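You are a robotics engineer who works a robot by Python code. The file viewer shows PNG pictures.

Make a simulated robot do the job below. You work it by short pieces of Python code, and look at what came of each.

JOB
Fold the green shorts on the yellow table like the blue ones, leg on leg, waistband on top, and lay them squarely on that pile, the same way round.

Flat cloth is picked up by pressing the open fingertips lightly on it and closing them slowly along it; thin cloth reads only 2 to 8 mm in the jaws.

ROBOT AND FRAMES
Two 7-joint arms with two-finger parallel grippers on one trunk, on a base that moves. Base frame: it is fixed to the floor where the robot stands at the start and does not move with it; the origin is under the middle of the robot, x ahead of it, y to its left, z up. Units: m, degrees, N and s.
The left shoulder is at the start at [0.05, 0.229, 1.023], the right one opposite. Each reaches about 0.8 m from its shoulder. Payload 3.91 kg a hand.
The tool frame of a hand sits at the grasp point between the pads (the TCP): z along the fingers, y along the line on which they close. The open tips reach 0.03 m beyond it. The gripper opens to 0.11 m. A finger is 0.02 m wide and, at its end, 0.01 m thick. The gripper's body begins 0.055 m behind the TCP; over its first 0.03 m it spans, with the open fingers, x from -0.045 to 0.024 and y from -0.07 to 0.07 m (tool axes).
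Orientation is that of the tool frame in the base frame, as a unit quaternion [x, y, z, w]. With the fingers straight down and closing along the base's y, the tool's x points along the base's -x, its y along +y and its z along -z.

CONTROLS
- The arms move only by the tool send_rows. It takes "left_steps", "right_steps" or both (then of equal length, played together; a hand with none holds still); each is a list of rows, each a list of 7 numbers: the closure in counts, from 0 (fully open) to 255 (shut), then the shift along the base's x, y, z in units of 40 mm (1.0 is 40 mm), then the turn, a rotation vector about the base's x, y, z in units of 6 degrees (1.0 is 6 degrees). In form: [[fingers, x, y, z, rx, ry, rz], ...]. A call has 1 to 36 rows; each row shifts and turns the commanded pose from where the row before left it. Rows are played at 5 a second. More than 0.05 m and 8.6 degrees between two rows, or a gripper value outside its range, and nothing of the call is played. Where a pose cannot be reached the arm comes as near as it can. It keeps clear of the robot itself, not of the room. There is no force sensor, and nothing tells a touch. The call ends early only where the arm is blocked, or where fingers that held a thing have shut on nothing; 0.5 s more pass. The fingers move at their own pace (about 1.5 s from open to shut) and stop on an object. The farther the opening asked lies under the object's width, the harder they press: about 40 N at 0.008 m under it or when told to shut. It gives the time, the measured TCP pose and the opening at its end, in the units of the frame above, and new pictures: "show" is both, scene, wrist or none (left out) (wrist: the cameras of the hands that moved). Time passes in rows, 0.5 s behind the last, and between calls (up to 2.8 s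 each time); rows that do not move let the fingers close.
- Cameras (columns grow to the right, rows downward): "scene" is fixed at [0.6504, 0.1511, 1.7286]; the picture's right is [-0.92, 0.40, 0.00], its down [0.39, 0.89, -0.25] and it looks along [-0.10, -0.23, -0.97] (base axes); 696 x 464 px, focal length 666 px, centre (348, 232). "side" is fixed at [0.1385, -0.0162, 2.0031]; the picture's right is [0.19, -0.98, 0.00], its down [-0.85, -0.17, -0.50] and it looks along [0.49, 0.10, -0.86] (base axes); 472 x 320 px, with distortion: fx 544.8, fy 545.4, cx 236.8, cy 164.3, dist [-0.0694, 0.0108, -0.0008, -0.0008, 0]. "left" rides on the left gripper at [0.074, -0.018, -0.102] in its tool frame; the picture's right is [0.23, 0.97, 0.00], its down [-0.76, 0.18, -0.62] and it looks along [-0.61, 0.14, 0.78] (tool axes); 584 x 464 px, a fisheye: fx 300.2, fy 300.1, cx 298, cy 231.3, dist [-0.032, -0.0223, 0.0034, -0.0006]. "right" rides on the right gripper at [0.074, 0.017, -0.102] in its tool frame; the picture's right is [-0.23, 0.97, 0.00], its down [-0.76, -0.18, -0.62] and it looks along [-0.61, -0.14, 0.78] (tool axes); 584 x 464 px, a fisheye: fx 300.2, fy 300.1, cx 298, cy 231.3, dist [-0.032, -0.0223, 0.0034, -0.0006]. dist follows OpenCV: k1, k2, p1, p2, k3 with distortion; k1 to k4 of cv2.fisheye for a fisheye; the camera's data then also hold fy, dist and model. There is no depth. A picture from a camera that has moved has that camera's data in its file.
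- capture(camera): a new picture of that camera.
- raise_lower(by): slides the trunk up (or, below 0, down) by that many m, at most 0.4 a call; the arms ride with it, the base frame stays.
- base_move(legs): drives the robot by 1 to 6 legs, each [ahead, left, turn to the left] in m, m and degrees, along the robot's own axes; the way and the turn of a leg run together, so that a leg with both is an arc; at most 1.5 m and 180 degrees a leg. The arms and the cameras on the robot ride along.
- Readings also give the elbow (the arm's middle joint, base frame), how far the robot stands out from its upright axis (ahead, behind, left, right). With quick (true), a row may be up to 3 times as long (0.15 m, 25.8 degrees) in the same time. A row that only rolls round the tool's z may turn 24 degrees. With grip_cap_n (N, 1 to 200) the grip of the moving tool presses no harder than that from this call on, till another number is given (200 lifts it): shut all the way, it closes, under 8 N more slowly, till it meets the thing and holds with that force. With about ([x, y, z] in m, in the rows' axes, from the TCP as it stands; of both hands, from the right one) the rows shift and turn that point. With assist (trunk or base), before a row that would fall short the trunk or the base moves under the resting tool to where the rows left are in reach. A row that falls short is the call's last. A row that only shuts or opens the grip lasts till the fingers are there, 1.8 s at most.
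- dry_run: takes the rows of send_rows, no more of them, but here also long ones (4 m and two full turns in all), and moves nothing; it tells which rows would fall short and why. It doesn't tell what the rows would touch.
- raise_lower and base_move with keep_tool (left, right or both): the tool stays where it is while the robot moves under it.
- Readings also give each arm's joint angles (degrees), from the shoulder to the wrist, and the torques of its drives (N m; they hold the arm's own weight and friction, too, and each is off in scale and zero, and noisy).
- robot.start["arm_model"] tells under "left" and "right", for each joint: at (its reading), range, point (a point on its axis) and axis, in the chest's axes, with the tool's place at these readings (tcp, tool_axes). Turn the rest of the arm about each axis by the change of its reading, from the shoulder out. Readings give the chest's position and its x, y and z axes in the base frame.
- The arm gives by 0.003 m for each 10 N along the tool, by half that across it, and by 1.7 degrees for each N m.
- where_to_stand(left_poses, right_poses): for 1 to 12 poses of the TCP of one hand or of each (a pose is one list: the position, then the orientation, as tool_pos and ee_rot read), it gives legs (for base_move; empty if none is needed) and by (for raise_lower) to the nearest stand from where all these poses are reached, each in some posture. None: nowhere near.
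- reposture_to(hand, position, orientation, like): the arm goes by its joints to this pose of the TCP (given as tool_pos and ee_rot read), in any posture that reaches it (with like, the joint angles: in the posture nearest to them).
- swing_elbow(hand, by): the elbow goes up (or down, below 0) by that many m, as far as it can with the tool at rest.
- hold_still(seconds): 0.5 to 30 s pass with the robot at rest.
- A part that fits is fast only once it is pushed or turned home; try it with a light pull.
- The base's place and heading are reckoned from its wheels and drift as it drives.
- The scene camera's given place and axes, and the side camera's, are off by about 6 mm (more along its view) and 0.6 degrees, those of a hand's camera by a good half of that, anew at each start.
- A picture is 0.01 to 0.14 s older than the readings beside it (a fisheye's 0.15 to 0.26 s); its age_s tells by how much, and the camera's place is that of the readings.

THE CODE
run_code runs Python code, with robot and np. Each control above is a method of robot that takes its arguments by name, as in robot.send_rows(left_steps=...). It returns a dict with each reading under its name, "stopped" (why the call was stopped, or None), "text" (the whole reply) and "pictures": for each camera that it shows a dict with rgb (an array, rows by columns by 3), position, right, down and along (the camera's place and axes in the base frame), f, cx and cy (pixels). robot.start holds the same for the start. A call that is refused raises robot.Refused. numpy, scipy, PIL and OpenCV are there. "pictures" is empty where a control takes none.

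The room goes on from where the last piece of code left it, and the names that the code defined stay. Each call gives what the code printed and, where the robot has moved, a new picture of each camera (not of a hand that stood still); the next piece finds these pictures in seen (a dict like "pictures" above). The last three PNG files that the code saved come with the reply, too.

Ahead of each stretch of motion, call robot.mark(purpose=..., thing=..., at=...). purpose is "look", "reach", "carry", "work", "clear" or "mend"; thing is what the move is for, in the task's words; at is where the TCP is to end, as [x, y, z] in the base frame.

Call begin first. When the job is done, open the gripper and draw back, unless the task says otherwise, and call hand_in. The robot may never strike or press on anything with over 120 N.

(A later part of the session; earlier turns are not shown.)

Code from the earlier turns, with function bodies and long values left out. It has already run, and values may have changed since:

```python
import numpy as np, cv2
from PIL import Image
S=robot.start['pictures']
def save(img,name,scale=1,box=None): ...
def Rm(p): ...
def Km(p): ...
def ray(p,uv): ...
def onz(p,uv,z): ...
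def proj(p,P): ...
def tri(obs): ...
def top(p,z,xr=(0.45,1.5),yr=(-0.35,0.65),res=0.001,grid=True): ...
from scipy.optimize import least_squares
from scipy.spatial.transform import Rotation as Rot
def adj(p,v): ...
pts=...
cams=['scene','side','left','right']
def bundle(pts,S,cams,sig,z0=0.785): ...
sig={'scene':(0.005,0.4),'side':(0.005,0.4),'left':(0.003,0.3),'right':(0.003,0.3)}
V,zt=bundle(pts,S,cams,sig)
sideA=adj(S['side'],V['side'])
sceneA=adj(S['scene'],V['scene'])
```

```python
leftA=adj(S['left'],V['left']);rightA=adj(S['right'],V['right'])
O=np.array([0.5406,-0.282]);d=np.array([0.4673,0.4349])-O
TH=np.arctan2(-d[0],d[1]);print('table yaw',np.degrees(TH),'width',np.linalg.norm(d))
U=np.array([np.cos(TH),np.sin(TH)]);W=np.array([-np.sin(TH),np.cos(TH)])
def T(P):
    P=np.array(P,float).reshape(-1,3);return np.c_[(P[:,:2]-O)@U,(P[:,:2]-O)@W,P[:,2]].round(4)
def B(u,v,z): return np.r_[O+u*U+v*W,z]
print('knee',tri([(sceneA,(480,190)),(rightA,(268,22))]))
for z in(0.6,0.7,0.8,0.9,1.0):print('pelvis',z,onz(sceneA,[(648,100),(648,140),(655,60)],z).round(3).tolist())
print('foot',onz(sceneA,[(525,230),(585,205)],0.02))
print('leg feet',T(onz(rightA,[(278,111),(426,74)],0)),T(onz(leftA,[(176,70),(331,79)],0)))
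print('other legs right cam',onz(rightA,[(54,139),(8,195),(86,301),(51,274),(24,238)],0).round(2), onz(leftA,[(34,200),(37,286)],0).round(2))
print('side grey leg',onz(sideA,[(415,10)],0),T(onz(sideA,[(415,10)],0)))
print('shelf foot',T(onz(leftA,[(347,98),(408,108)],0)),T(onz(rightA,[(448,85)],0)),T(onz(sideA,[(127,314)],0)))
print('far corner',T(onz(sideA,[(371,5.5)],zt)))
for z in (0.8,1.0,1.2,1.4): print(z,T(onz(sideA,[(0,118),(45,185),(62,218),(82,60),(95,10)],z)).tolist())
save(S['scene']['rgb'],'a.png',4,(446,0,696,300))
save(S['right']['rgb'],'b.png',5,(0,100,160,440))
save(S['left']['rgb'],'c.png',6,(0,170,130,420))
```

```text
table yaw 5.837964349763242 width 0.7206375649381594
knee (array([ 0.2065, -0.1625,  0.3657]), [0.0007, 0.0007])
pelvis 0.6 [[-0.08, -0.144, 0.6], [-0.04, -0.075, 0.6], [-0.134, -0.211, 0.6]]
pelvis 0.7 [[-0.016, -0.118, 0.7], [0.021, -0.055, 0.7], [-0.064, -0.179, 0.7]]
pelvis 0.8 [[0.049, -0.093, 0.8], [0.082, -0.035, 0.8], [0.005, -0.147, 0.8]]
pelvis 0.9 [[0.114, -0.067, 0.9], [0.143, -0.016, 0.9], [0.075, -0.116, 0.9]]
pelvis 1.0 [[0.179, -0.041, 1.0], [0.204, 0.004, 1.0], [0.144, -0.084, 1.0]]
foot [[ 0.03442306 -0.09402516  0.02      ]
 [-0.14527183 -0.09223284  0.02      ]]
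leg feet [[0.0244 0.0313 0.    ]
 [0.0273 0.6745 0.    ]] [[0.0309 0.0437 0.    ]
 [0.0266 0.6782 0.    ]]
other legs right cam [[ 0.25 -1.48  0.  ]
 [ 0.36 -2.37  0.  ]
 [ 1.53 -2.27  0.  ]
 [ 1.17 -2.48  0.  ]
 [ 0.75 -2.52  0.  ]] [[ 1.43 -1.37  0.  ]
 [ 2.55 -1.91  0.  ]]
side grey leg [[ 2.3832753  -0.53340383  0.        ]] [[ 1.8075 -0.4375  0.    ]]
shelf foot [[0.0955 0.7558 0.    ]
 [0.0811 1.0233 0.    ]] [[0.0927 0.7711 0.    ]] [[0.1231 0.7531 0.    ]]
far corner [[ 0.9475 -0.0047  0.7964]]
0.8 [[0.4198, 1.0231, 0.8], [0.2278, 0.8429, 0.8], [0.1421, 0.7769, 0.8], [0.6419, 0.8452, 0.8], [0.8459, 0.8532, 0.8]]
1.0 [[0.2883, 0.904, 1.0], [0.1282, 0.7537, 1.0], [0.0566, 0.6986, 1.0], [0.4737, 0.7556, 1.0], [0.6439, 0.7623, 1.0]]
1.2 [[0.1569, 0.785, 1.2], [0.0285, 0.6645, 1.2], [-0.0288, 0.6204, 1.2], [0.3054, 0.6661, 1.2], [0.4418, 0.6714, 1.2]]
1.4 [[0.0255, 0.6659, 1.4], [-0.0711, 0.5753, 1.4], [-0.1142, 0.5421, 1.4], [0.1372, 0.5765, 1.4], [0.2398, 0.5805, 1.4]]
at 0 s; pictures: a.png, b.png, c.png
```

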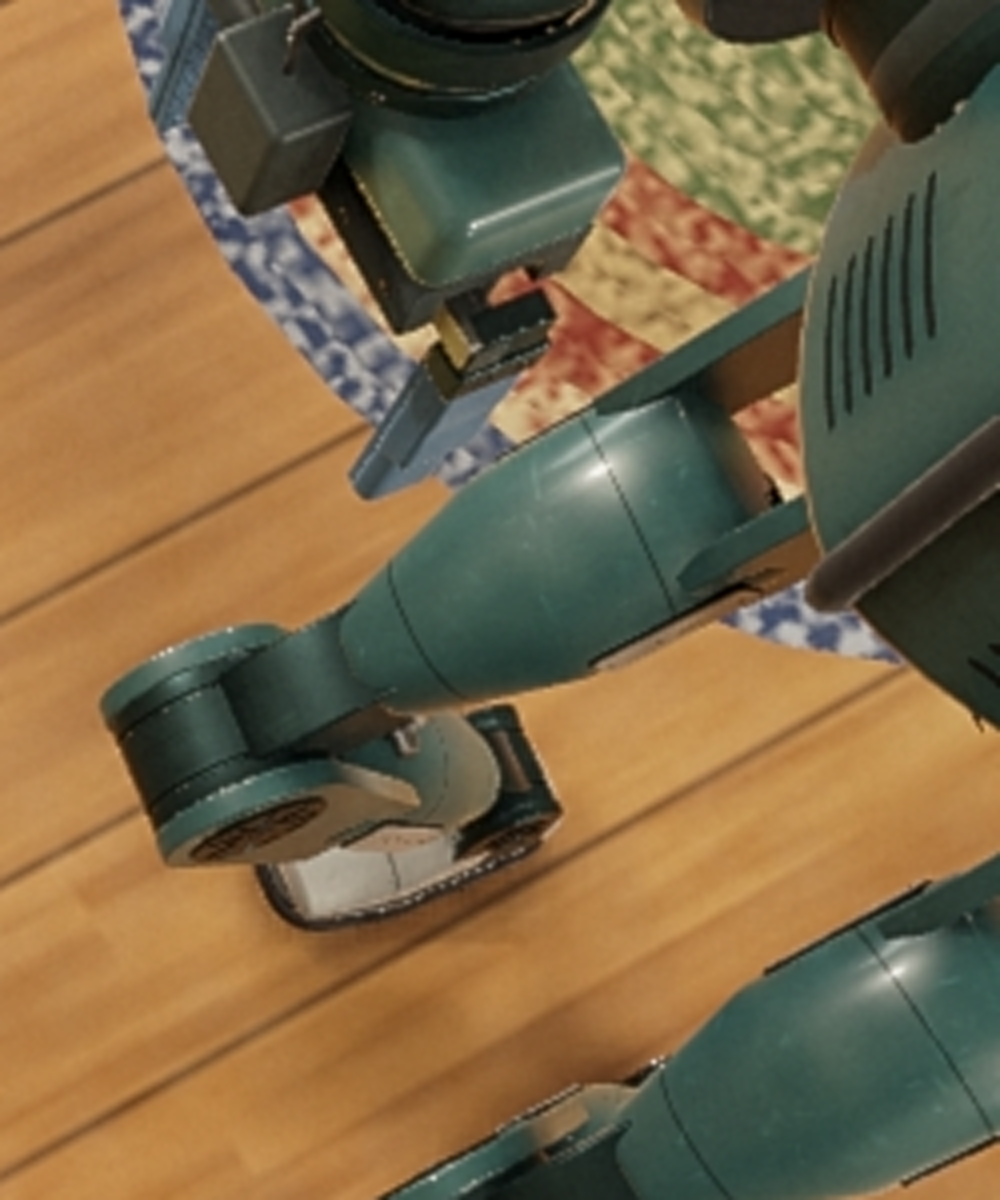

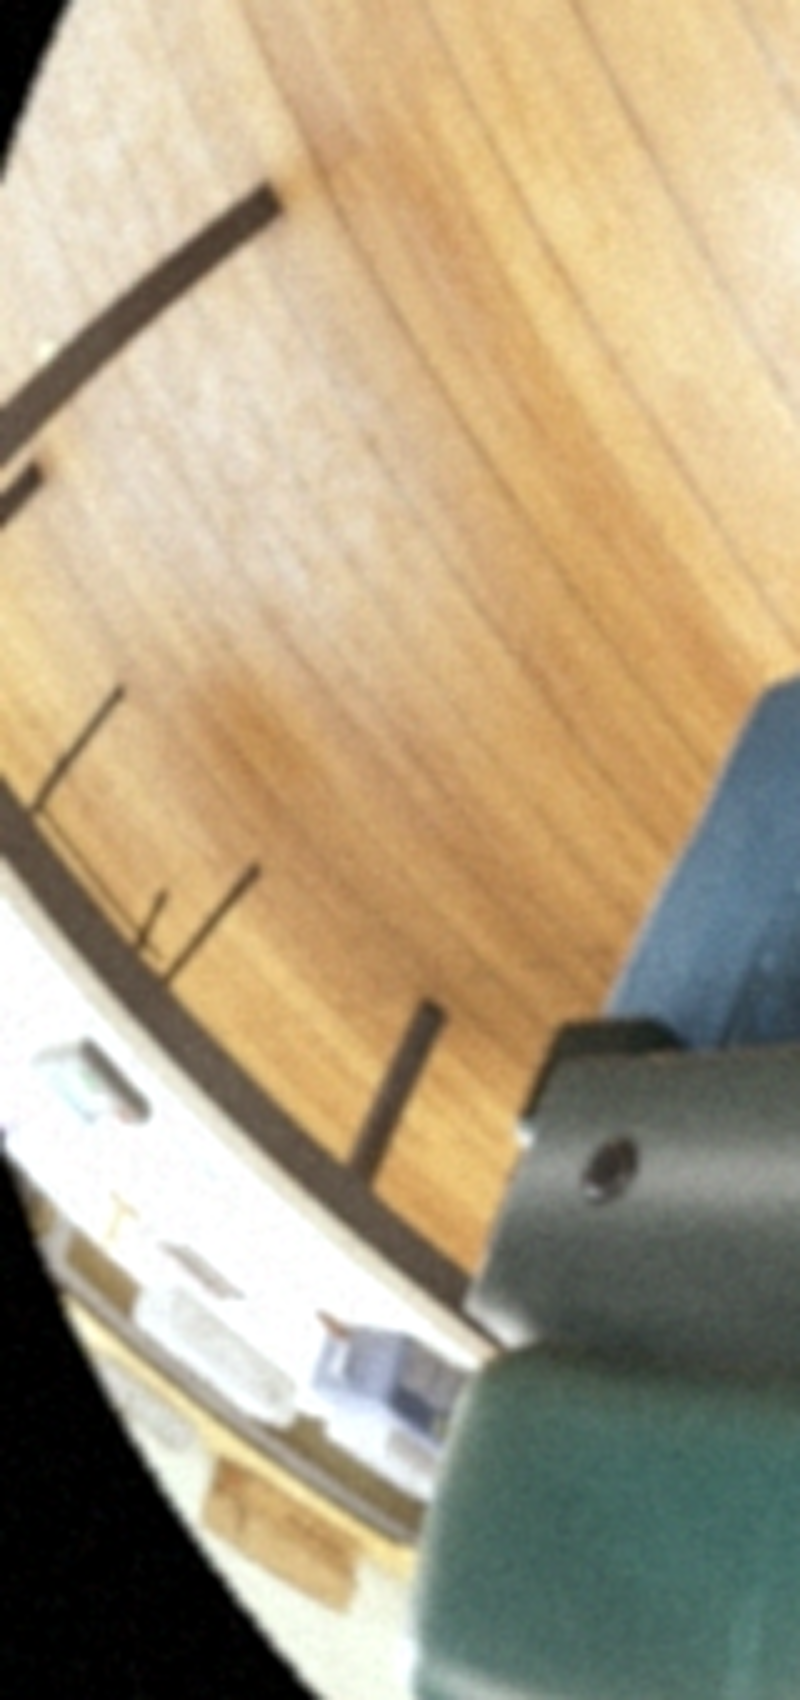

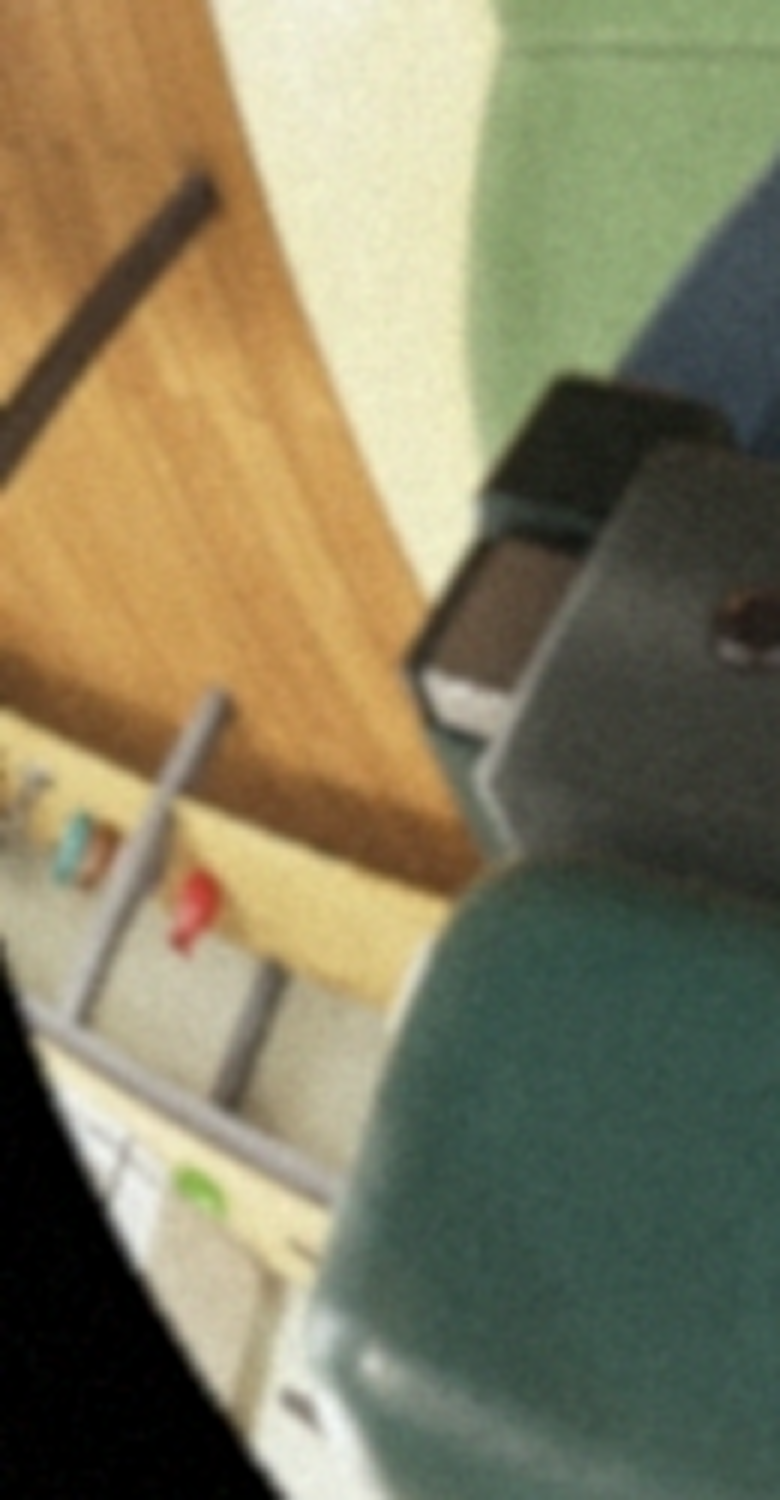

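```python
AM=robot.start['arm_model']
def fk(h,q):
    m=AM[h];R=np.eye(3);t=np.zeros(3);P=[]
    for i in range(7):
        p=np.array(m['point'][i]);a=np.array(m['axis'][i]);a=a/np.linalg.norm(a)
        P.append(R@p+t)
        Ri=Rot.from_rotvec(a*np.radians(q[i]-m['at'][i])).as_matrix()
        t=R@(p-Ri@p)+t;R=R@Ri
    return R@np.array(m['tcp'])+t,R@np.array(m['tool_axes']).T,np.array(P)
def ik(h,p,Rt,q0=None,w=0.002):
    m=AM[h];rg=np.array(m['range']);q0=np.array(m['at'] if q0 is None else q0,float)
    def f(q):
        a,R,_=fk(h,q);return np.r_[(a-p)*100,Rot.from_matrix(R@Rt.T).as_rotvec()*20,(q-q0)*w]
    s=least_squares(f,np.clip(q0,rg[:,0]+3.1,rg[:,1]-3.1),bounds=(rg[:,0]+3,rg[:,1]-3))
    r=f(s.x);return s.x,np.linalg.norm(r[:3])/100,np.degrees(np.linalg.norm(r[3:6])/20)
R0=np.array([[-1,0,0],[0,1,0],[0,0,-1.]])
def Rz(a):return Rot.from_euler('z',a,degrees=True).as_matrix()
def Rx(a):return Rot.from_euler('x',a,degrees=True).as_matrix()
def Ry(a):return Rot.from_euler('y',a,degrees=True).as_matrix()
# table-frame orientation: yaw (0: closing along v, camera toward -u), then tilt of fingers toward +v, then toward +u
def Rtab(yaw,tv=0,tu=0): return Ry(-tu)@Rx(tv)@Rz(yaw)@R0
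def test(h,stand,poses,zc=1.023,q=None):
    cu,cv,hd=stand;Rc=Rz(hd)
    for p,Rt in poses:
        q,e,a=ik(h,Rc.T@(np.array(p)-[cu,cv,zc]),Rc.T@Rt,q)
        P=fk(h,q)[2]@Rc.T+[cu,cv,zc]
        print(h,np.round(p,3),'err %.3f %.1f'%(e,a),q.round(0),'elb',P[3].round(2),'wr',P[5].round(2))
    return q
for h in('left','right'):
    P=fk(h,AM[h]['at'])[2];q=np.array(AM[h]['at']);
    for e in(2,10,20,30,40):
        q[3]=e;P=fk(h,q)[2];print(e,round(np.linalg.norm(P[5]-P[1]),3),end='; ')
    print()
for yaw in(0,180):
  print('yaw',yaw)
  test('left',(0.29,-0.34,90),[((0.075,0.18,1.0),Rtab(yaw)),((0.075,0.18,0.83),Rtab(yaw)),((0.075,0.2,0.97),Rtab(yaw))])
  test('right',(0.29,-0.34,90),[((0.51,0.06,1.0),Rtab(yaw)),((0.51,0.06,0.83),Rtab(yaw)),((0.51,0.2,1.08),Rtab(yaw))])
  test('left',(0.29,-0.15,103),[((0.075,0.4,0.97),Rtab(yaw,10)),((0.075,0.52,0.84),Rtab(yaw,35))])
  test('right',(0.29,-0.15,103),[((0.51,0.4,1.08),Rtab(yaw,10)),((0.51,0.64,0.84),Rtab(yaw,35))])
def topT(p,z,ur=(-0.05,1.0),vr=(-0.08,0.8),res=0.001,step=0.05):
    us=np.arange(ur[1],ur[0],-res);vs=np.arange(vr[1],vr[0],-res)
    A,Bv=np.meshgrid(us,vs,indexing='ij');XY=O+A.reshape(-1,1)*U+Bv.reshape(-1,1)*W
    u=proj(p,np.c_[XY,np.full(len(XY),z)]).reshape(len(us),len(vs),2).astype(np.float32)
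    im=cv2.remap(np.ascontiguousarray(p['rgb']),u[...,0],u[...,1],cv2.INTER_CUBIC);ov=im.copy()
    for x in np.arange(np.ceil(ur[0]/step)*step,ur[1],step):
        r=int(round((ur[1]-x)/res));cv2.line(ov,(0,r),(im.shape[1],r),(255,0,0),1)
        for I in(im,ov):cv2.putText(I,'%.2f'%x,(2,r-2),0,0.4,(0,0,255),1)
    for y in np.arange(np.ceil(vr[0]/step)*step,vr[1],step):
        c=int(round((vr[1]-y)/res));cv2.line(ov,(c,0),(c,im.shape[0]),(255,0,0),1)
        for I in(im,ov):cv2.putText(I,'%.2f'%y,(c+2,12),0,0.4,(0,0,255),1)
    return cv2.addWeighted(im,0.75,ov,0.25,0)
Image.fromarray(topT(sideA,zt+0.005)).save('a.png')
Image.fromarray(topT(sideA,zt+0.025,(0.5,0.95),(0.28,0.75),0.0005)).save('b.png')
```

```text
2 0.611; 10 0.611; 20 0.608; 30 0.6; 40 0.587; 
2 0.611; 10 0.611; 20 0.608; 30 0.6; 40 0.587; 
yaw 0
left [0.075 0.18  1.   ] err 0.000 0.0 [ 125.   34. -116.   78.  119.  -92.  -52.] elb [-0.1  -0.07  1.17] wr [0.07 0.18 1.19]
left [0.075 0.18  0.83 ] err 0.000 0.0 [ 111.   36. -122.   87.  109.  -72.  -47.] elb [-0.11 -0.04  1.11] wr [0.07 0.18 1.02]
left [0.075 0.2   0.97 ] err 0.000 0.0 [ 121.   32. -116.   75.  117.  -89.  -54.] elb [-0.09 -0.05  1.16] wr [0.07 0.2  1.16]
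right [0.51 0.06 1.  ] err 0.000 0.0 [ 148.   43. -132.  109.  -52.   83.  -42.] elb [ 0.72 -0.15  1.22] wr [0.51 0.06 1.19]
right [0.51 0.06 0.83] err 0.000 0.0 [ 130.   43. -141.  118.  -71.   60.  -33.] elb [ 0.72 -0.1   1.16] wr [0.51 0.06 1.02]
right [0.51 0.2  1.08] err 0.000 0.0 [ 133.   24. -124.   60.  -51.   99.  -63.] elb [ 0.63 -0.07  1.21] wr [0.51 0.2  1.27]
left [0.075 0.4   0.97 ] err 0.000 0.0 [ 118.   14. -114.   65.  116.  -79.  -59.] elb [-0.06  0.1   1.16] wr [0.07 0.37 1.16]
left [0.075 0.52  0.84 ] err 0.000 0.0 [ 101.    7. -122.   52.   97.  -43.  -53.] elb [-0.03  0.14  1.07] wr [0.07 0.41 1.  ]
right [0.51 0.4  1.08] err 0.000 0.0 [ 146.   47. -129.   83.  -62.   93.  -51.] elb [0.68 0.13 1.2 ] wr [0.51 0.37 1.27]
right [0.51 0.64 0.84] err 0.000 0.0 [ 101.   31. -130.   43.  -73.   42.  -64.] elb [0.58 0.25 1.06] wr [0.51 0.53 1.  ]
yaw 180
left [0.075 0.18  1.   ] err 0.000 0.0 [ 139.   24. -143.   78.  140.  -79.  118.] elb [-0.05 -0.09  1.23] wr [0.08 0.18 1.19]
left [0.075 0.18  0.83 ] err 0.000 0.0 [ 123.   26. -144.   87.  127.  -59.  126.] elb [-0.07 -0.04  1.16] wr [0.08 0.18 1.02]
left [0.075 0.2   0.97 ] err 0.000 0.0 [ 132.   25. -138.   75.  134.  -79.  119.] elb [-0.06 -0.07  1.2 ] wr [0.08 0.2  1.16]
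right [0.51 0.06 1.  ] err 0.064 23.2 [  99.   46.  -68.  122.  -74.  112. -169.] elb [ 0.73 -0.07  1.07] wr [ 0.46 -0.    1.18]
right [0.51 0.06 0.83] err 0.039 19.8 [ 132.   35. -144.  133. -100.   54. -169.] elb [ 0.69 -0.08  1.18] wr [ 0.47 -0.01  0.99]
right [0.51 0.2  1.08] err 0.100 41.1 [ 105.   37.  -69.   96.  -83.  112. -169.] elb [ 0.69 -0.04  1.1 ] wr [0.46 0.08 1.24]
left [0.075 0.4   0.97 ] err 0.000 0.0 [ 128.    8. -135.   65.  137.  -70.  114.] elb [-0.03  0.09  1.2 ] wr [0.08 0.37 1.16]
left [0.075 0.52  0.84 ] err 0.000 0.0 [ 108.   -0. -144.   52.  123.  -33.  121.] elb [0.   0.14 1.11] wr [0.08 0.41 1.  ]
right [0.51 0.4  1.08] err 0.089 36.4 [ 113.   54.  -78.  108.  -86.  112. -169.] elb [0.69 0.18 1.11] wr [0.44 0.27 1.24]
right [0.51 0.64 0.84] err 0.027 21.3 [ 108.   37. -144.   70. -135.   24. -169.] elb [0.62 0.23 1.08] wr [0.5  0.46 0.93]
at 0 s; pictures: a.png, b.png
```

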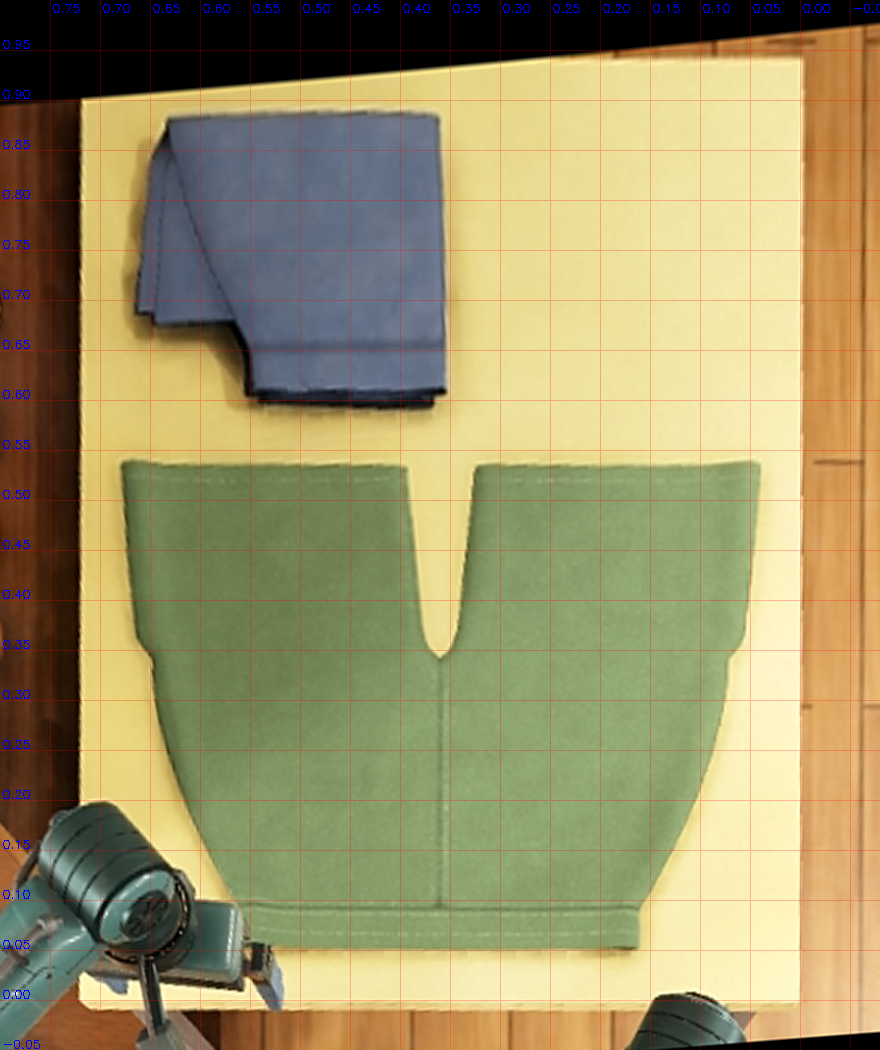

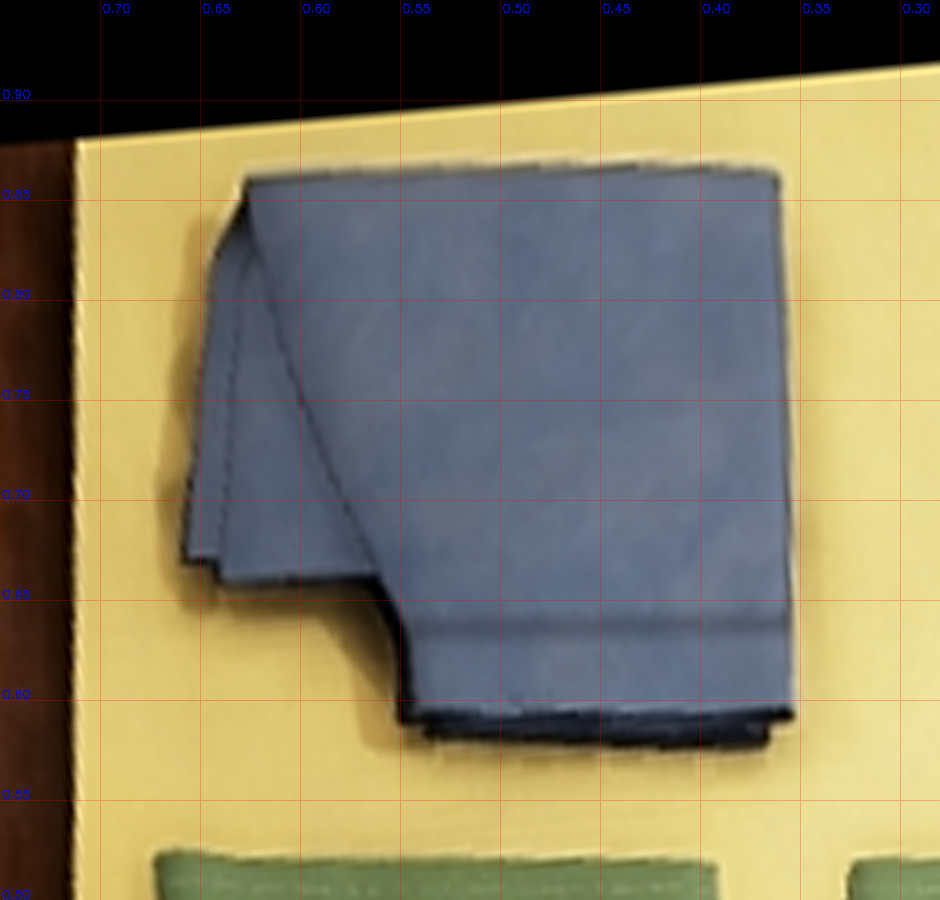

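```python
print('knees',onz(sceneA,[(472,178),(490,215),(500,157),(535,305),(556,345)],0.39).round(3))
def leg_to(cur,tgt):
    th=np.radians(tgt[2]-cur[2]);d=Rz(-cur[2])[:2,:2]@(np.array(tgt[:2])-cur[:2])
    if abs(th)>1e-4:
        M=np.array([[np.sin(th),-(1-np.cos(th))],[1-np.cos(th),np.sin(th)]])/th;d=np.linalg.solve(M,d)
    return [float(d[0]),float(d[1]),float(np.degrees(th))]
def stand(u,v,h): return np.r_[B(u,v,0)[:2],h+np.degrees(TH)]
cur=np.array(robot.start['robot x, y, heading']);mid=stand(-0.263,-0.26,47);L=leg_to(cur,mid);print(mid,L)
robot.mark(purpose='reach',thing='green shorts',at=B(0.51,0.06,0.83).tolist())
r=robot.base_move(legs=[L]);print(r['text'])
for k,p in r['pictures'].items():print(k,p['position'],p['along'])
```

```text
knees [[ 0.218 -0.188  0.39 ]
 [ 0.22  -0.1    0.39 ]
 [ 0.142 -0.208  0.39 ]
 [ 0.221  0.106  0.39 ]
 [ 0.22   0.194  0.39 ]]
[ 0.30541007 -0.56740269 52.83796435] [0.021533678879837977, -0.6671489412890684, 52.63796434976324]
time_s: 6.3
left_tool_pos: [0.3459, -0.0829, 1.0977]
left_ee_rot: [-0.462, 0.887, 0.002, 0.002]
left_grip_width: 0.1102
left_joint angles: [150.2, 42.3, -124.4, 93.5, 131.1, -99.2, 41.6]
left_joint torques: [11.42, -2.01, 3.48, -4.95, -0.05, -0.15, 0.09]
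left_elbow: [0.0629, -0.1671, 1.2259]
right_tool_pos: [0.5895, -0.3532, 1.0997]
right_ee_rot: [-0.459, 0.889, -0.003, 0.0]
right_grip_width: 0.1102
right_joint angles: [143.8, 33.1, -102.9, 104.3, -42.8, 97.3, -111.1]
right_joint torques: [9.97, -1.15, 4.23, -3.71, 0.12, -0.14, 0.06]
right_elbow: [0.7411, -0.607, 1.238]
trunk travel left (down, up): [-0.243, 0.26]
robot x, y, heading: [0.3059, -0.5576, 54.5]
stands out: [0.46, 0.3, 0.5, 0.44]
chest position: [0.3064, -0.5593, 1.0228]
chest axes: [[0.5793, 0.8151, 0.0], [-0.8151, 0.5793, -0.0004], [-0.0003, 0.0002, 1.0]]
cut short: leg 1
scene [0.6503 0.1511 1.7286] [-0.1007 -0.2304 -0.9679]
at 6 s; pictures: scene, right, left, side
```

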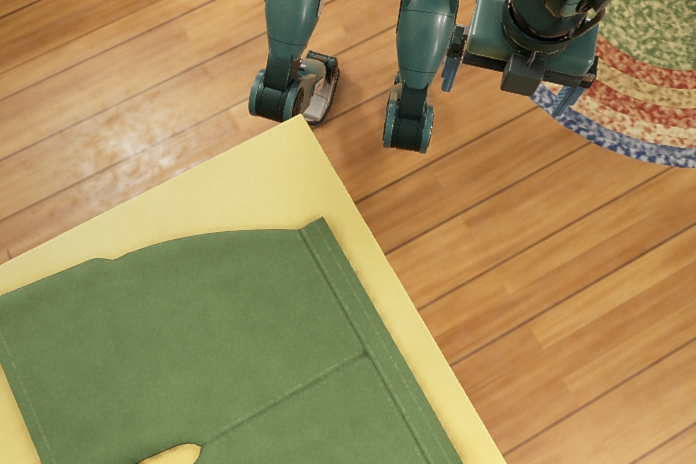

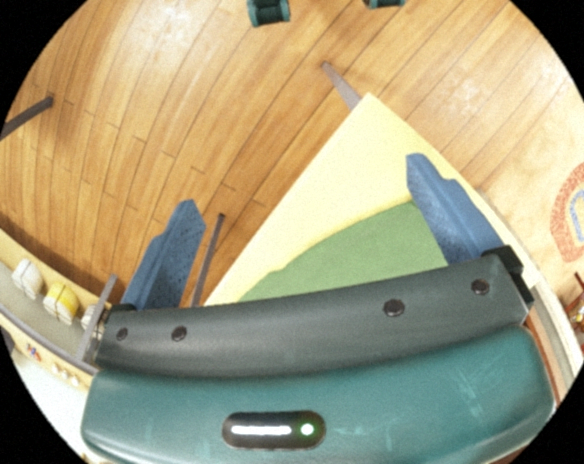

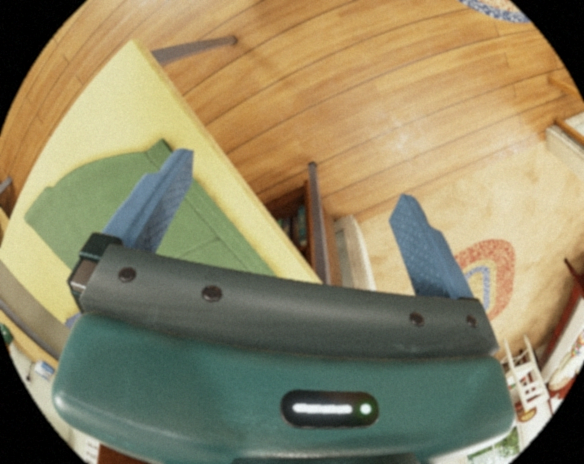

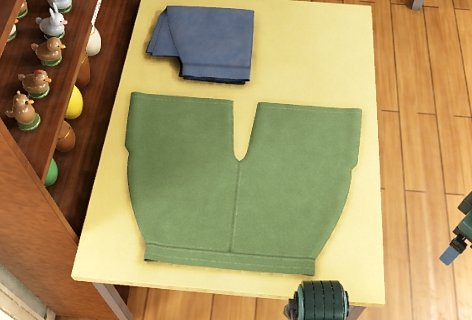

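```python
print(r['stopped'],r.get('cut short'),[k for k in r])
P1={k:v for k,v in seen.items()}
print('knees',T(onz(sceneA,[(249,112),(281,121),(384,147),(428,153)],0.39)))
for c,uv in(('right',(367,93)),('left',(133,41))):
    print(c,'table corner',T(onz(seen[c],uv,zt)))
print('leg feet',T(onz(seen['right'],[(326,64),(221,215),(51,101)],0)),T(onz(seen['left'],[(235,40),(313,163)],0)))
```

```text
None leg 1 ['stopped', 'text', 'time_s', 'left_tool_pos', 'left_ee_rot', 'left_grip_width', 'left_joint angles', 'left_joint torques', 'left_elbow', 'right_tool_pos', 'right_ee_rot', 'right_grip_width', 'right_joint angles', 'right_joint torques', 'right_elbow', 'trunk travel left (down, up)', 'robot x, y, heading', 'stands out', 'chest position', 'chest axes', 'cut short', 'pictures']
knees [[ 0.0337 -0.2413  0.39  ]
 [-0.0175 -0.1883  0.39  ]
 [-0.1829 -0.0265  0.39  ]
 [-0.2585  0.0315  0.39  ]]
right table corner [[-0.0072  0.0021  0.7964]]
left table corner [[-0.0119  0.0244  0.7964]]
leg feet [[ 0.0239  0.0376  0.    ]
 [ 0.9027  0.056   0.    ]
 [ 0.8089 -1.1408  0.    ]] [[0.0158 0.0596 0.    ]
 [0.0026 0.6958 0.    ]]
at 6 s; pictures: none, as the robot has not moved
```

```python
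cur=np.array(r['robot x, y, heading']);tg=stand(0.38,-0.34,99);L=leg_to(cur,tg);print(tg,L)
# clearance of knee corners to the table leg along the arc
mn=9
for s in np.linspace(0.01,1,50):
    th=np.radians(L[2]*s);M=np.array([[np.sin(th),-(1-np.cos(th))],[1-np.cos(th),np.sin(th)]])/th
    c=cur[:2]+Rz(cur[2])[:2,:2]@(M@np.array(L[:2])*s);Rr=Rz(cur[2]+L[2]*s)[:2,:2]
    for k in[(0.24,0.2),(0.24,0.1),(0.24,-0.1),(0.24,-0.2)]:
        mn=min(mn,np.linalg.norm(c+Rr@k-B(0.03,0.035,0)[:2]))
print('min knee-leg',mn)
if mn>0.1:
    r=robot.base_move(legs=[L]);print(r['text'])
```

```text
[  0.95321241  -0.58158472 104.83796435] [0.09553273825618327, -0.6622126670769096, 50.33796434976324]
min knee-leg 0.13995875900873653
time_s: 12.4
left_tool_pos: [0.5933, -0.2546, 1.0978]
left_ee_rot: [0.805, -0.593, -0.003, 0.0]
left_grip_width: 0.1102
left_joint angles: [150.2, 42.3, -124.3, 93.5, 131.1, -99.2, 41.6]
left_joint torques: [11.38, -1.94, 3.5, -4.94, -0.04, -0.19, 0.11]
left_elbow: [0.4861, -0.529, 1.226]
right_tool_pos: [0.9565, -0.2283, 1.0996]
right_ee_rot: [0.803, -0.596, 0.002, -0.001]
right_grip_width: 0.1102
right_joint angles: [143.8, 33.1, -102.9, 104.3, -42.8, 97.3, -111.1]
right_joint torques: [10.06, -1.18, 4.43, -3.58, 0.14, -0.18, 0.07]
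right_elbow: [1.25, -0.264, 1.2379]
trunk travel left (down, up): [-0.243, 0.26]
robot x, y, heading: [0.9446, -0.5777, 106.7]
stands out: [0.46, 0.3, 0.5, 0.45]
chest position: [0.9448, -0.5783, 1.0228]
chest axes: [[-0.2879, 0.9577, -0.0001], [-0.9577, -0.2879, 0.0002], [0.0002, 0.0002, 1.0]]
cut short: leg 1
at 12 s; pictures: scene, right, left, side
```

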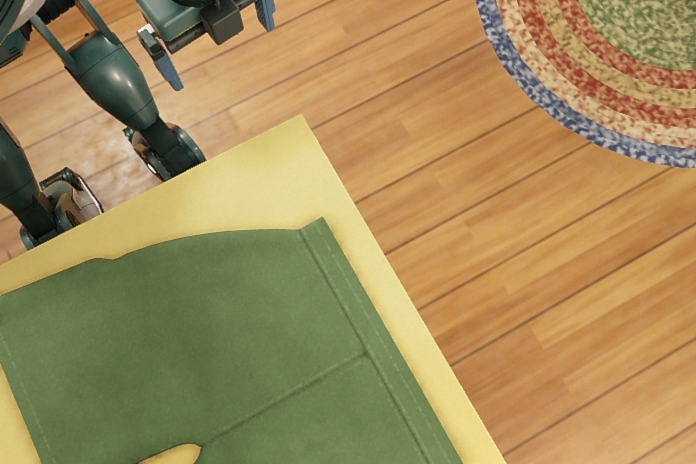

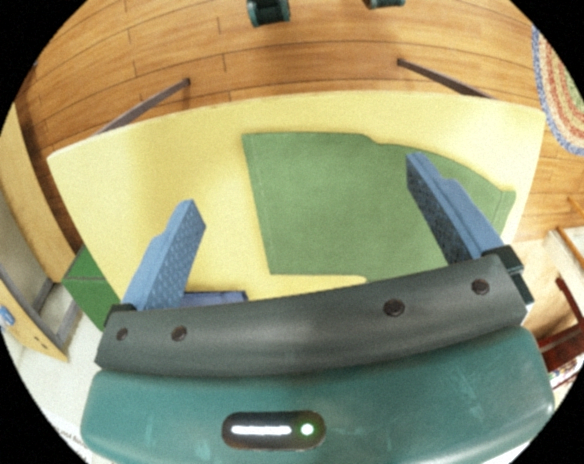

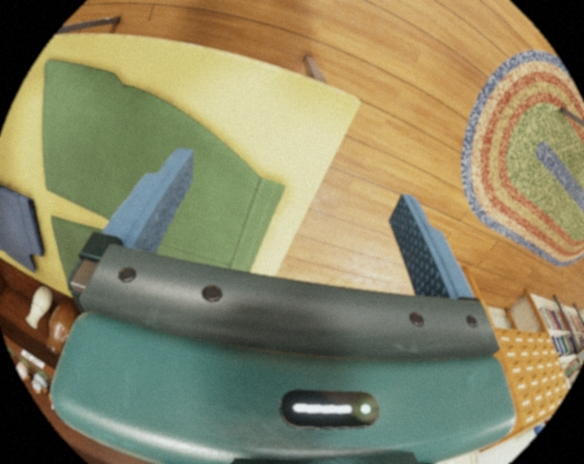

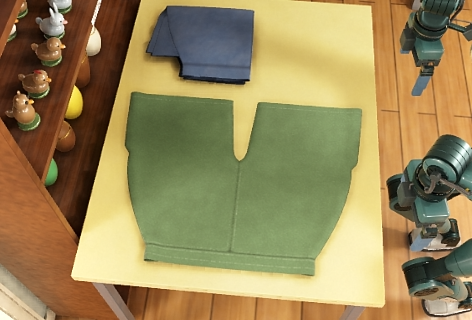

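```python
P2=dict(seen);R2=r
save(P2['right']['rgb'],'a.png',3,(30,60,570,330))
save(P2['left']['rgb'],'b.png',4,(0,20,380,300))
save(P2['side']['rgb'],'c.png',4,(60,0,400,320))
```

```text
at 12 s; pictures: a.png, b.png, c.png
```

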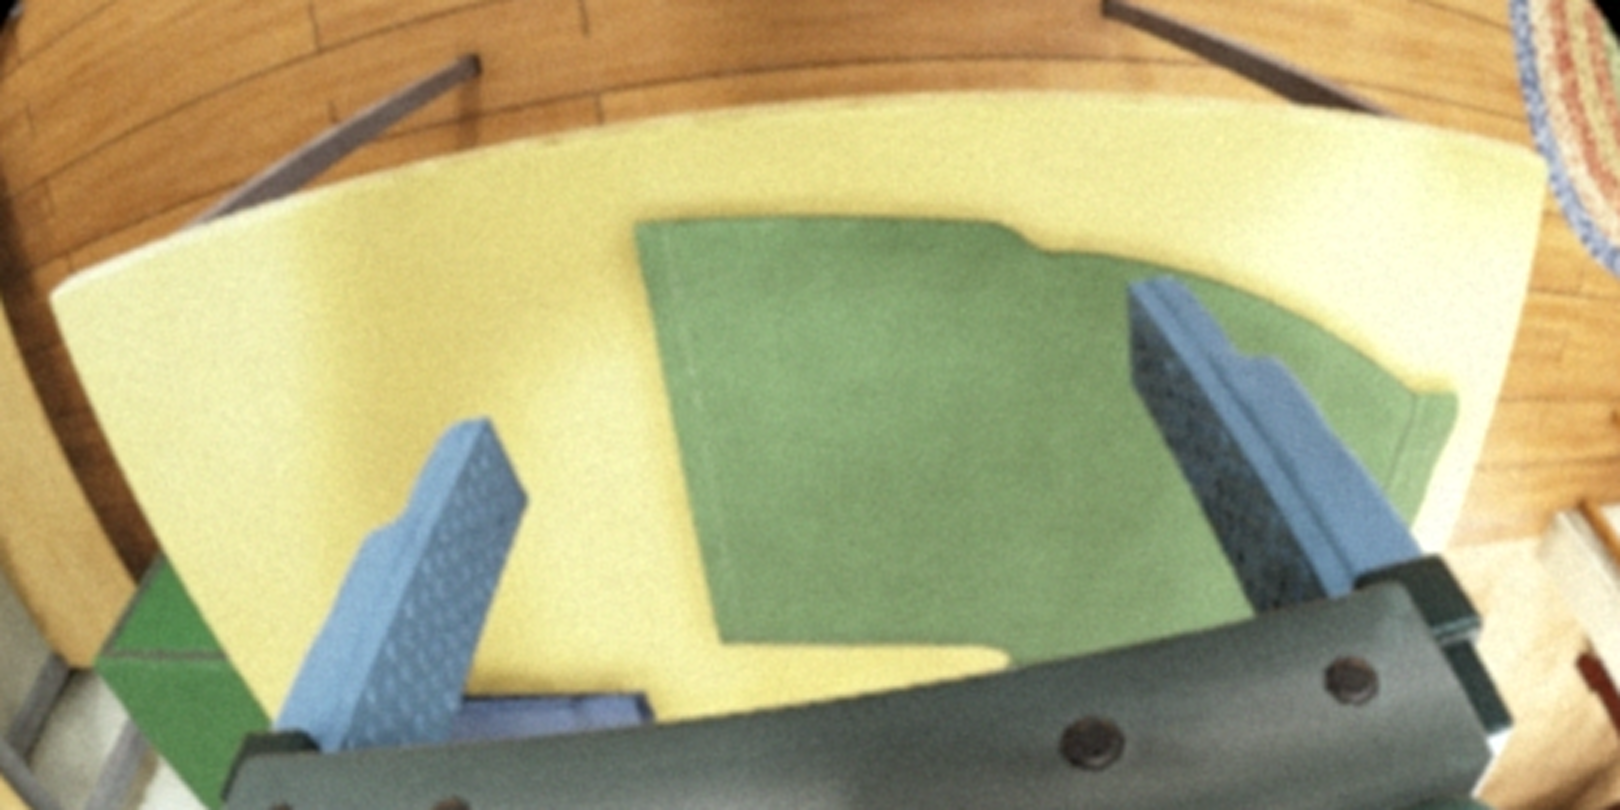

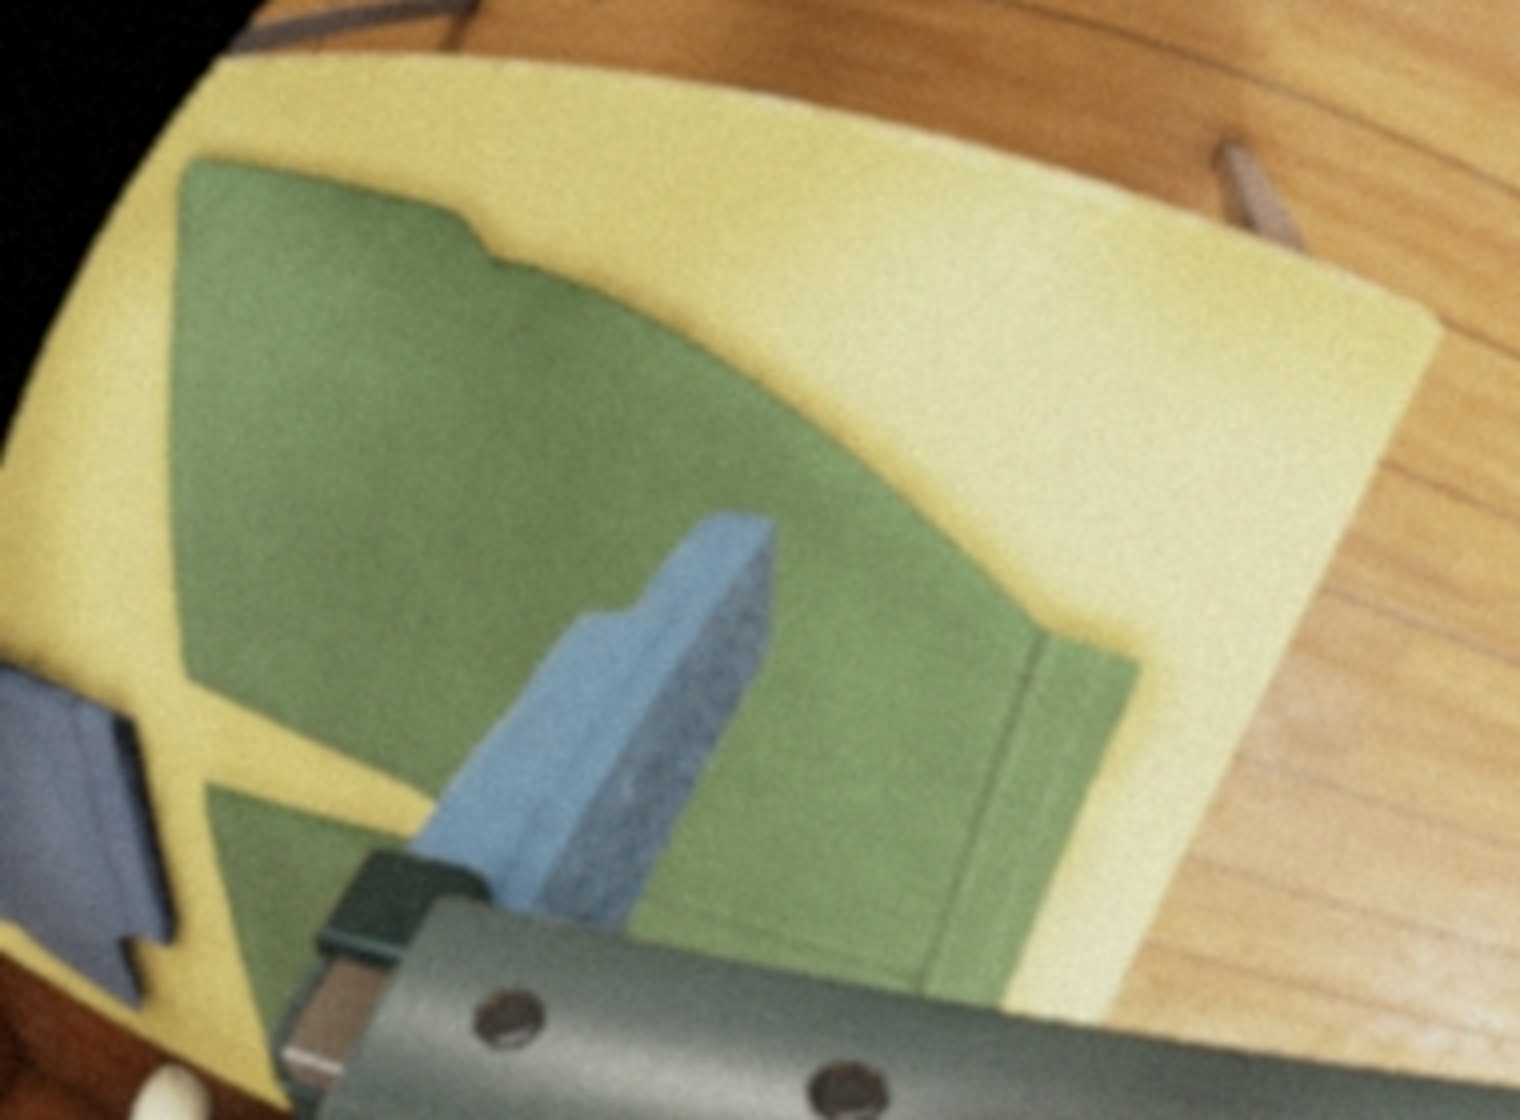

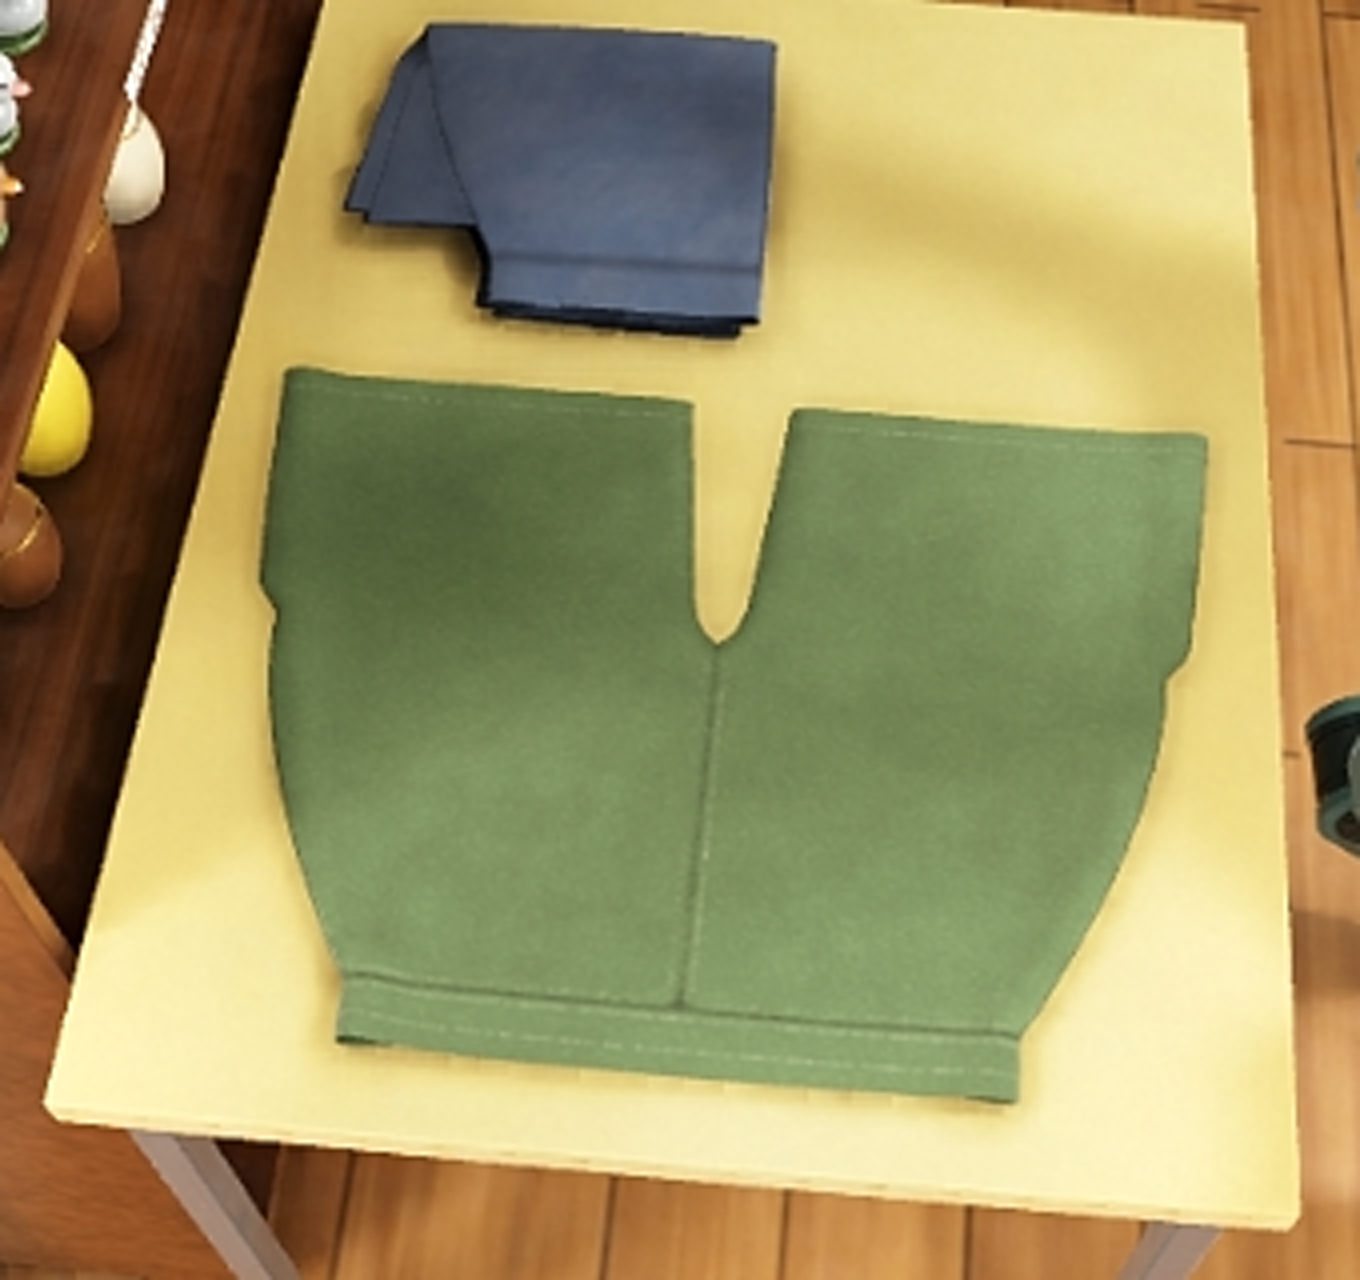

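```python
def e(x,y,s,o=(0,0)):return (x/s+o[0],y/s+o[1])
views={'scene':(S['scene'],'scene',None),'side':(S['side'],'side',None),
 'l0':(S['left'],'left',0),'r0':(S['right'],'right',0),'l2':(P2['left'],'left',2),'r2':(P2['right'],'right',2)}
er=lambda x,y:e(x,y,3,(30,60));el=lambda x,y:e(x,y,4,(0,20));es=lambda x,y:e(x,y,4,(60,0))
PT={
'tNR':(0,{'scene':(302,113.8),'side':es(1300,1213),'l0':(29,136),'r0':(228.5,229.5),'r2':er(1548,168),'l2':el(1446,328)}),
'tNL':(0,{'side':es(44,1103),'l0':(411.5,156),'r0':(572,140)}),
'tFR':(0,{'side':es(1245,24),'r2':er(50,297)}),
'wR':(0.008,{'scene':(323.3,216.6),'side':es(1019,1100),'l0':(80.3,159),'r0':(327,230),'r2':er(1459,396),'l2':el(1142,662)}),
'wRb':(0.008,{'scene':(299,229.5),'side':es(1020,1036),'l0':(83,178.5),'r0':(331,247),'r2':er(1417,394),'l2':el(1044,630)}),
'wL':(0.008,{'l0':(301,174),'r0':(525.5,180),'side':es(336,1038)}),
'cr':(0.004,{'scene':(201,445),'side':es(717,645),'r2':er(1010,660)}),
'wC':(0.005,{'scene':(365,354),'side':es(682,1006)}),
'nR':(0.006,{'scene':(115,259.5),'side':es(1166,682),'r2':er(1045,252),'l2':el(494,260)}),
'hRo':(0.008,{'side':es(1208,437),'r2':er(636,224),'l2':el(184,160)}),
'hRi':(0.005,{'side':es(793,409),'r2':er(722,641),'l2':el(188,678)}),
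'hLi':(0.005,{'side':es(693,403),'l2':el(205,781)}),
'hLo':(0.008,{'side':es(287,369)}),
'pNR':(None,{'side':es(758,316),'r2':er(640,698),'l2':el(113,720)}),
'pNL':(None,{'side':es(487,298),'l2':el(162,943)}),
'pH':(None,{'side':es(346,208),'l2':el(137,1005)}),
}
SIG={'scene':(0.005,0.4),'side':(0.005,0.4),'left':(0.003,0.3),'right':(0.003,0.3)}
def mount(p,v):
    q=dict(p);R=Rm(p);q['position']=np.array(p['position'])+R@v[:3];R=R@Rot.from_rotvec(v[3:]).as_matrix()
    q['right'],q['down'],q['along']=R.T;return q
def odo(p,s):
    # odometry frame -> world: turn by s[2] about (0.9,0), then shift
    q=dict(p);R=Rz(np.degrees(s[2]));c=np.array([0.9,0,0])
    q['position']=R@(np.array(p['position'])-c)+c+[s[0],s[1],0]
    for k in('right','down','along'):q[k]=R@np.array(p[k])
    return q
def bundle2(views,PT,verbose=True):
    cams=list(SIG);sts=sorted({s for _,_,s in views.values() if s});hv=[k for k,v in views.items() if v[2] is not None];names=list(PT)
    i1=24;i2=i1+3*len(sts);i3=i2+6*len(hv)
    X0=[np.r_[onz(views[list(PT[n][1])[0]][0],list(PT[n][1].values())[0],0.8)[0]] for n in names]
    x0=np.r_[np.zeros(i3),0.796,np.concatenate(X0)]
    def build(x):
        C={}
        for k,(p,c,s) in views.items():
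            q=mount(p,x[6*cams.index(c):6*cams.index(c)+6])
            if k in hv:q=mount(q,x[i2+6*hv.index(k):i2+6*hv.index(k)+6])
            if s:q=odo(q,x[i1+3*sts.index(s):i1+3*sts.index(s)+3])
            C[k]=q
        return C
    def f(x,det=False):
        r=[]
        for i,c in enumerate(cams):r+=list(x[6*i:6*i+3]/SIG[c][0])+list(x[6*i+3:6*i+6]/np.radians(SIG[c][1]))
        r+=list(x[i1:i2]/0.1)
        for i in range(len(hv)):r+=list(x[i2+6*i:i2+6*i+3]/0.0012)+list(x[i2+6*i+3:i2+6*i+6]/np.radians(0.15))
        C=build(x)
        for n,X in zip(names,x[i3+1:].reshape(-1,3)):
            dz,o=PT[n]
            if dz is not None:r.append((X[2]-x[i3]-dz)/(0.003 if dz else 0.0005))
            for k,uv in o.items():
                d=proj(C[k],X)[0]-np.array(uv);r+=list(d/0.7)
                if det and np.abs(d).max()>1.3:print('  res',n,k,d.round(1))
        return np.array(r)
    s=least_squares(f,x0,loss='soft_l1',f_scale=2);cov=np.linalg.inv(s.jac.T@s.jac);x=s.x;f(x,True)
    out=dict(zt=x[i3],mount={c:x[6*i:6*i+6] for i,c in enumerate(cams)},st={k:x[i1+3*i:i1+3*i+3] for i,k in enumerate(sts)},P=dict(zip(names,x[i3+1:].reshape(-1,3))),C=build(x))
    print('zt %.4f +- %.4f cost %.1f'%(x[i3],np.sqrt(cov[i3,i3]),s.cost))
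    for k,v in out['st'].items():print('stand',k,v[:2].round(4),np.degrees(v[2]).round(2))
    for k,v in out['mount'].items():print(k,(v[:3]*1000).round(1),np.degrees(v[3:]).round(2))
    return out
BA=bundle2(views,PT)
def set_table(BA):
    global O,TH,U,W,zt,sideA,sceneA
    P=BA['P'];O=P['tNR'][:2].copy();d=P['tNL'][:2]-O;d2=P['tFR'][:2]-O
    TH=(np.arctan2(-d[0],d[1])+np.arctan2(d2[1],d2[0]))/2;U=np.array([np.cos(TH),np.sin(TH)]);W=np.array([-np.sin(TH),np.cos(TH)]);zt=BA['zt']
    sideA=BA['C']['side'];sceneA=BA['C']['scene'];print('O',O,np.degrees(TH))
    for n,X in P.items():print(n,T(X)[0],'dz %.4f'%(X[2]-zt))
set_table(BA)
```

```text
zt 0.7961 +- 0.0044 cost 20.5
stand 2 [ 0.0477 -0.0241] -3.26
scene [-0.9 -3.8  0.7] [ 0.43 -0.05 -0.3 ]
side [ 1.   0.3 -2.7] [0.36 0.12 0.18]
left [-0.6  0.1 -2.1] [ 0.04 -0.05  0.15]
right [ 3.4 -0.7  2.7] [ 0.01  0.16 -0.03]
O [ 0.54092696 -0.2807942 ] 5.717259305235475
tNR [0.     0.     0.7961] dz 0.0000
tNL [-0.001   0.7216  0.796 ] dz -0.0000
tFR [ 0.9477 -0.0013  0.7961] dz 0.0000
wR [0.0509 0.1615 0.8041] dz 0.0080
wRb [0.0903 0.1602 0.8045] dz 0.0085
wL [0.053  0.5569 0.8075] dz 0.0114
cr [0.3431 0.3597 0.7998] dz 0.0037
wC [0.0936 0.3606 0.8001] dz 0.0041
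nR [0.3399 0.0725 0.8008] dz 0.0047
hRo [0.5327 0.0408 0.8049] dz 0.0088
hRi [0.5338 0.3243 0.7991] dz 0.0031
hLi [0.5319 0.3939 0.8004] dz 0.0044
hLo [0.5339 0.678  0.8041] dz 0.0080
pNR [0.5934 0.3544 0.82  ] dz 0.0239
pNL [0.603  0.5458 0.8144] dz 0.0184
pH [0.6853 0.6631 0.804 ] dz 0.0080
at 12 s; pictures: none, as the robot has not moved
```

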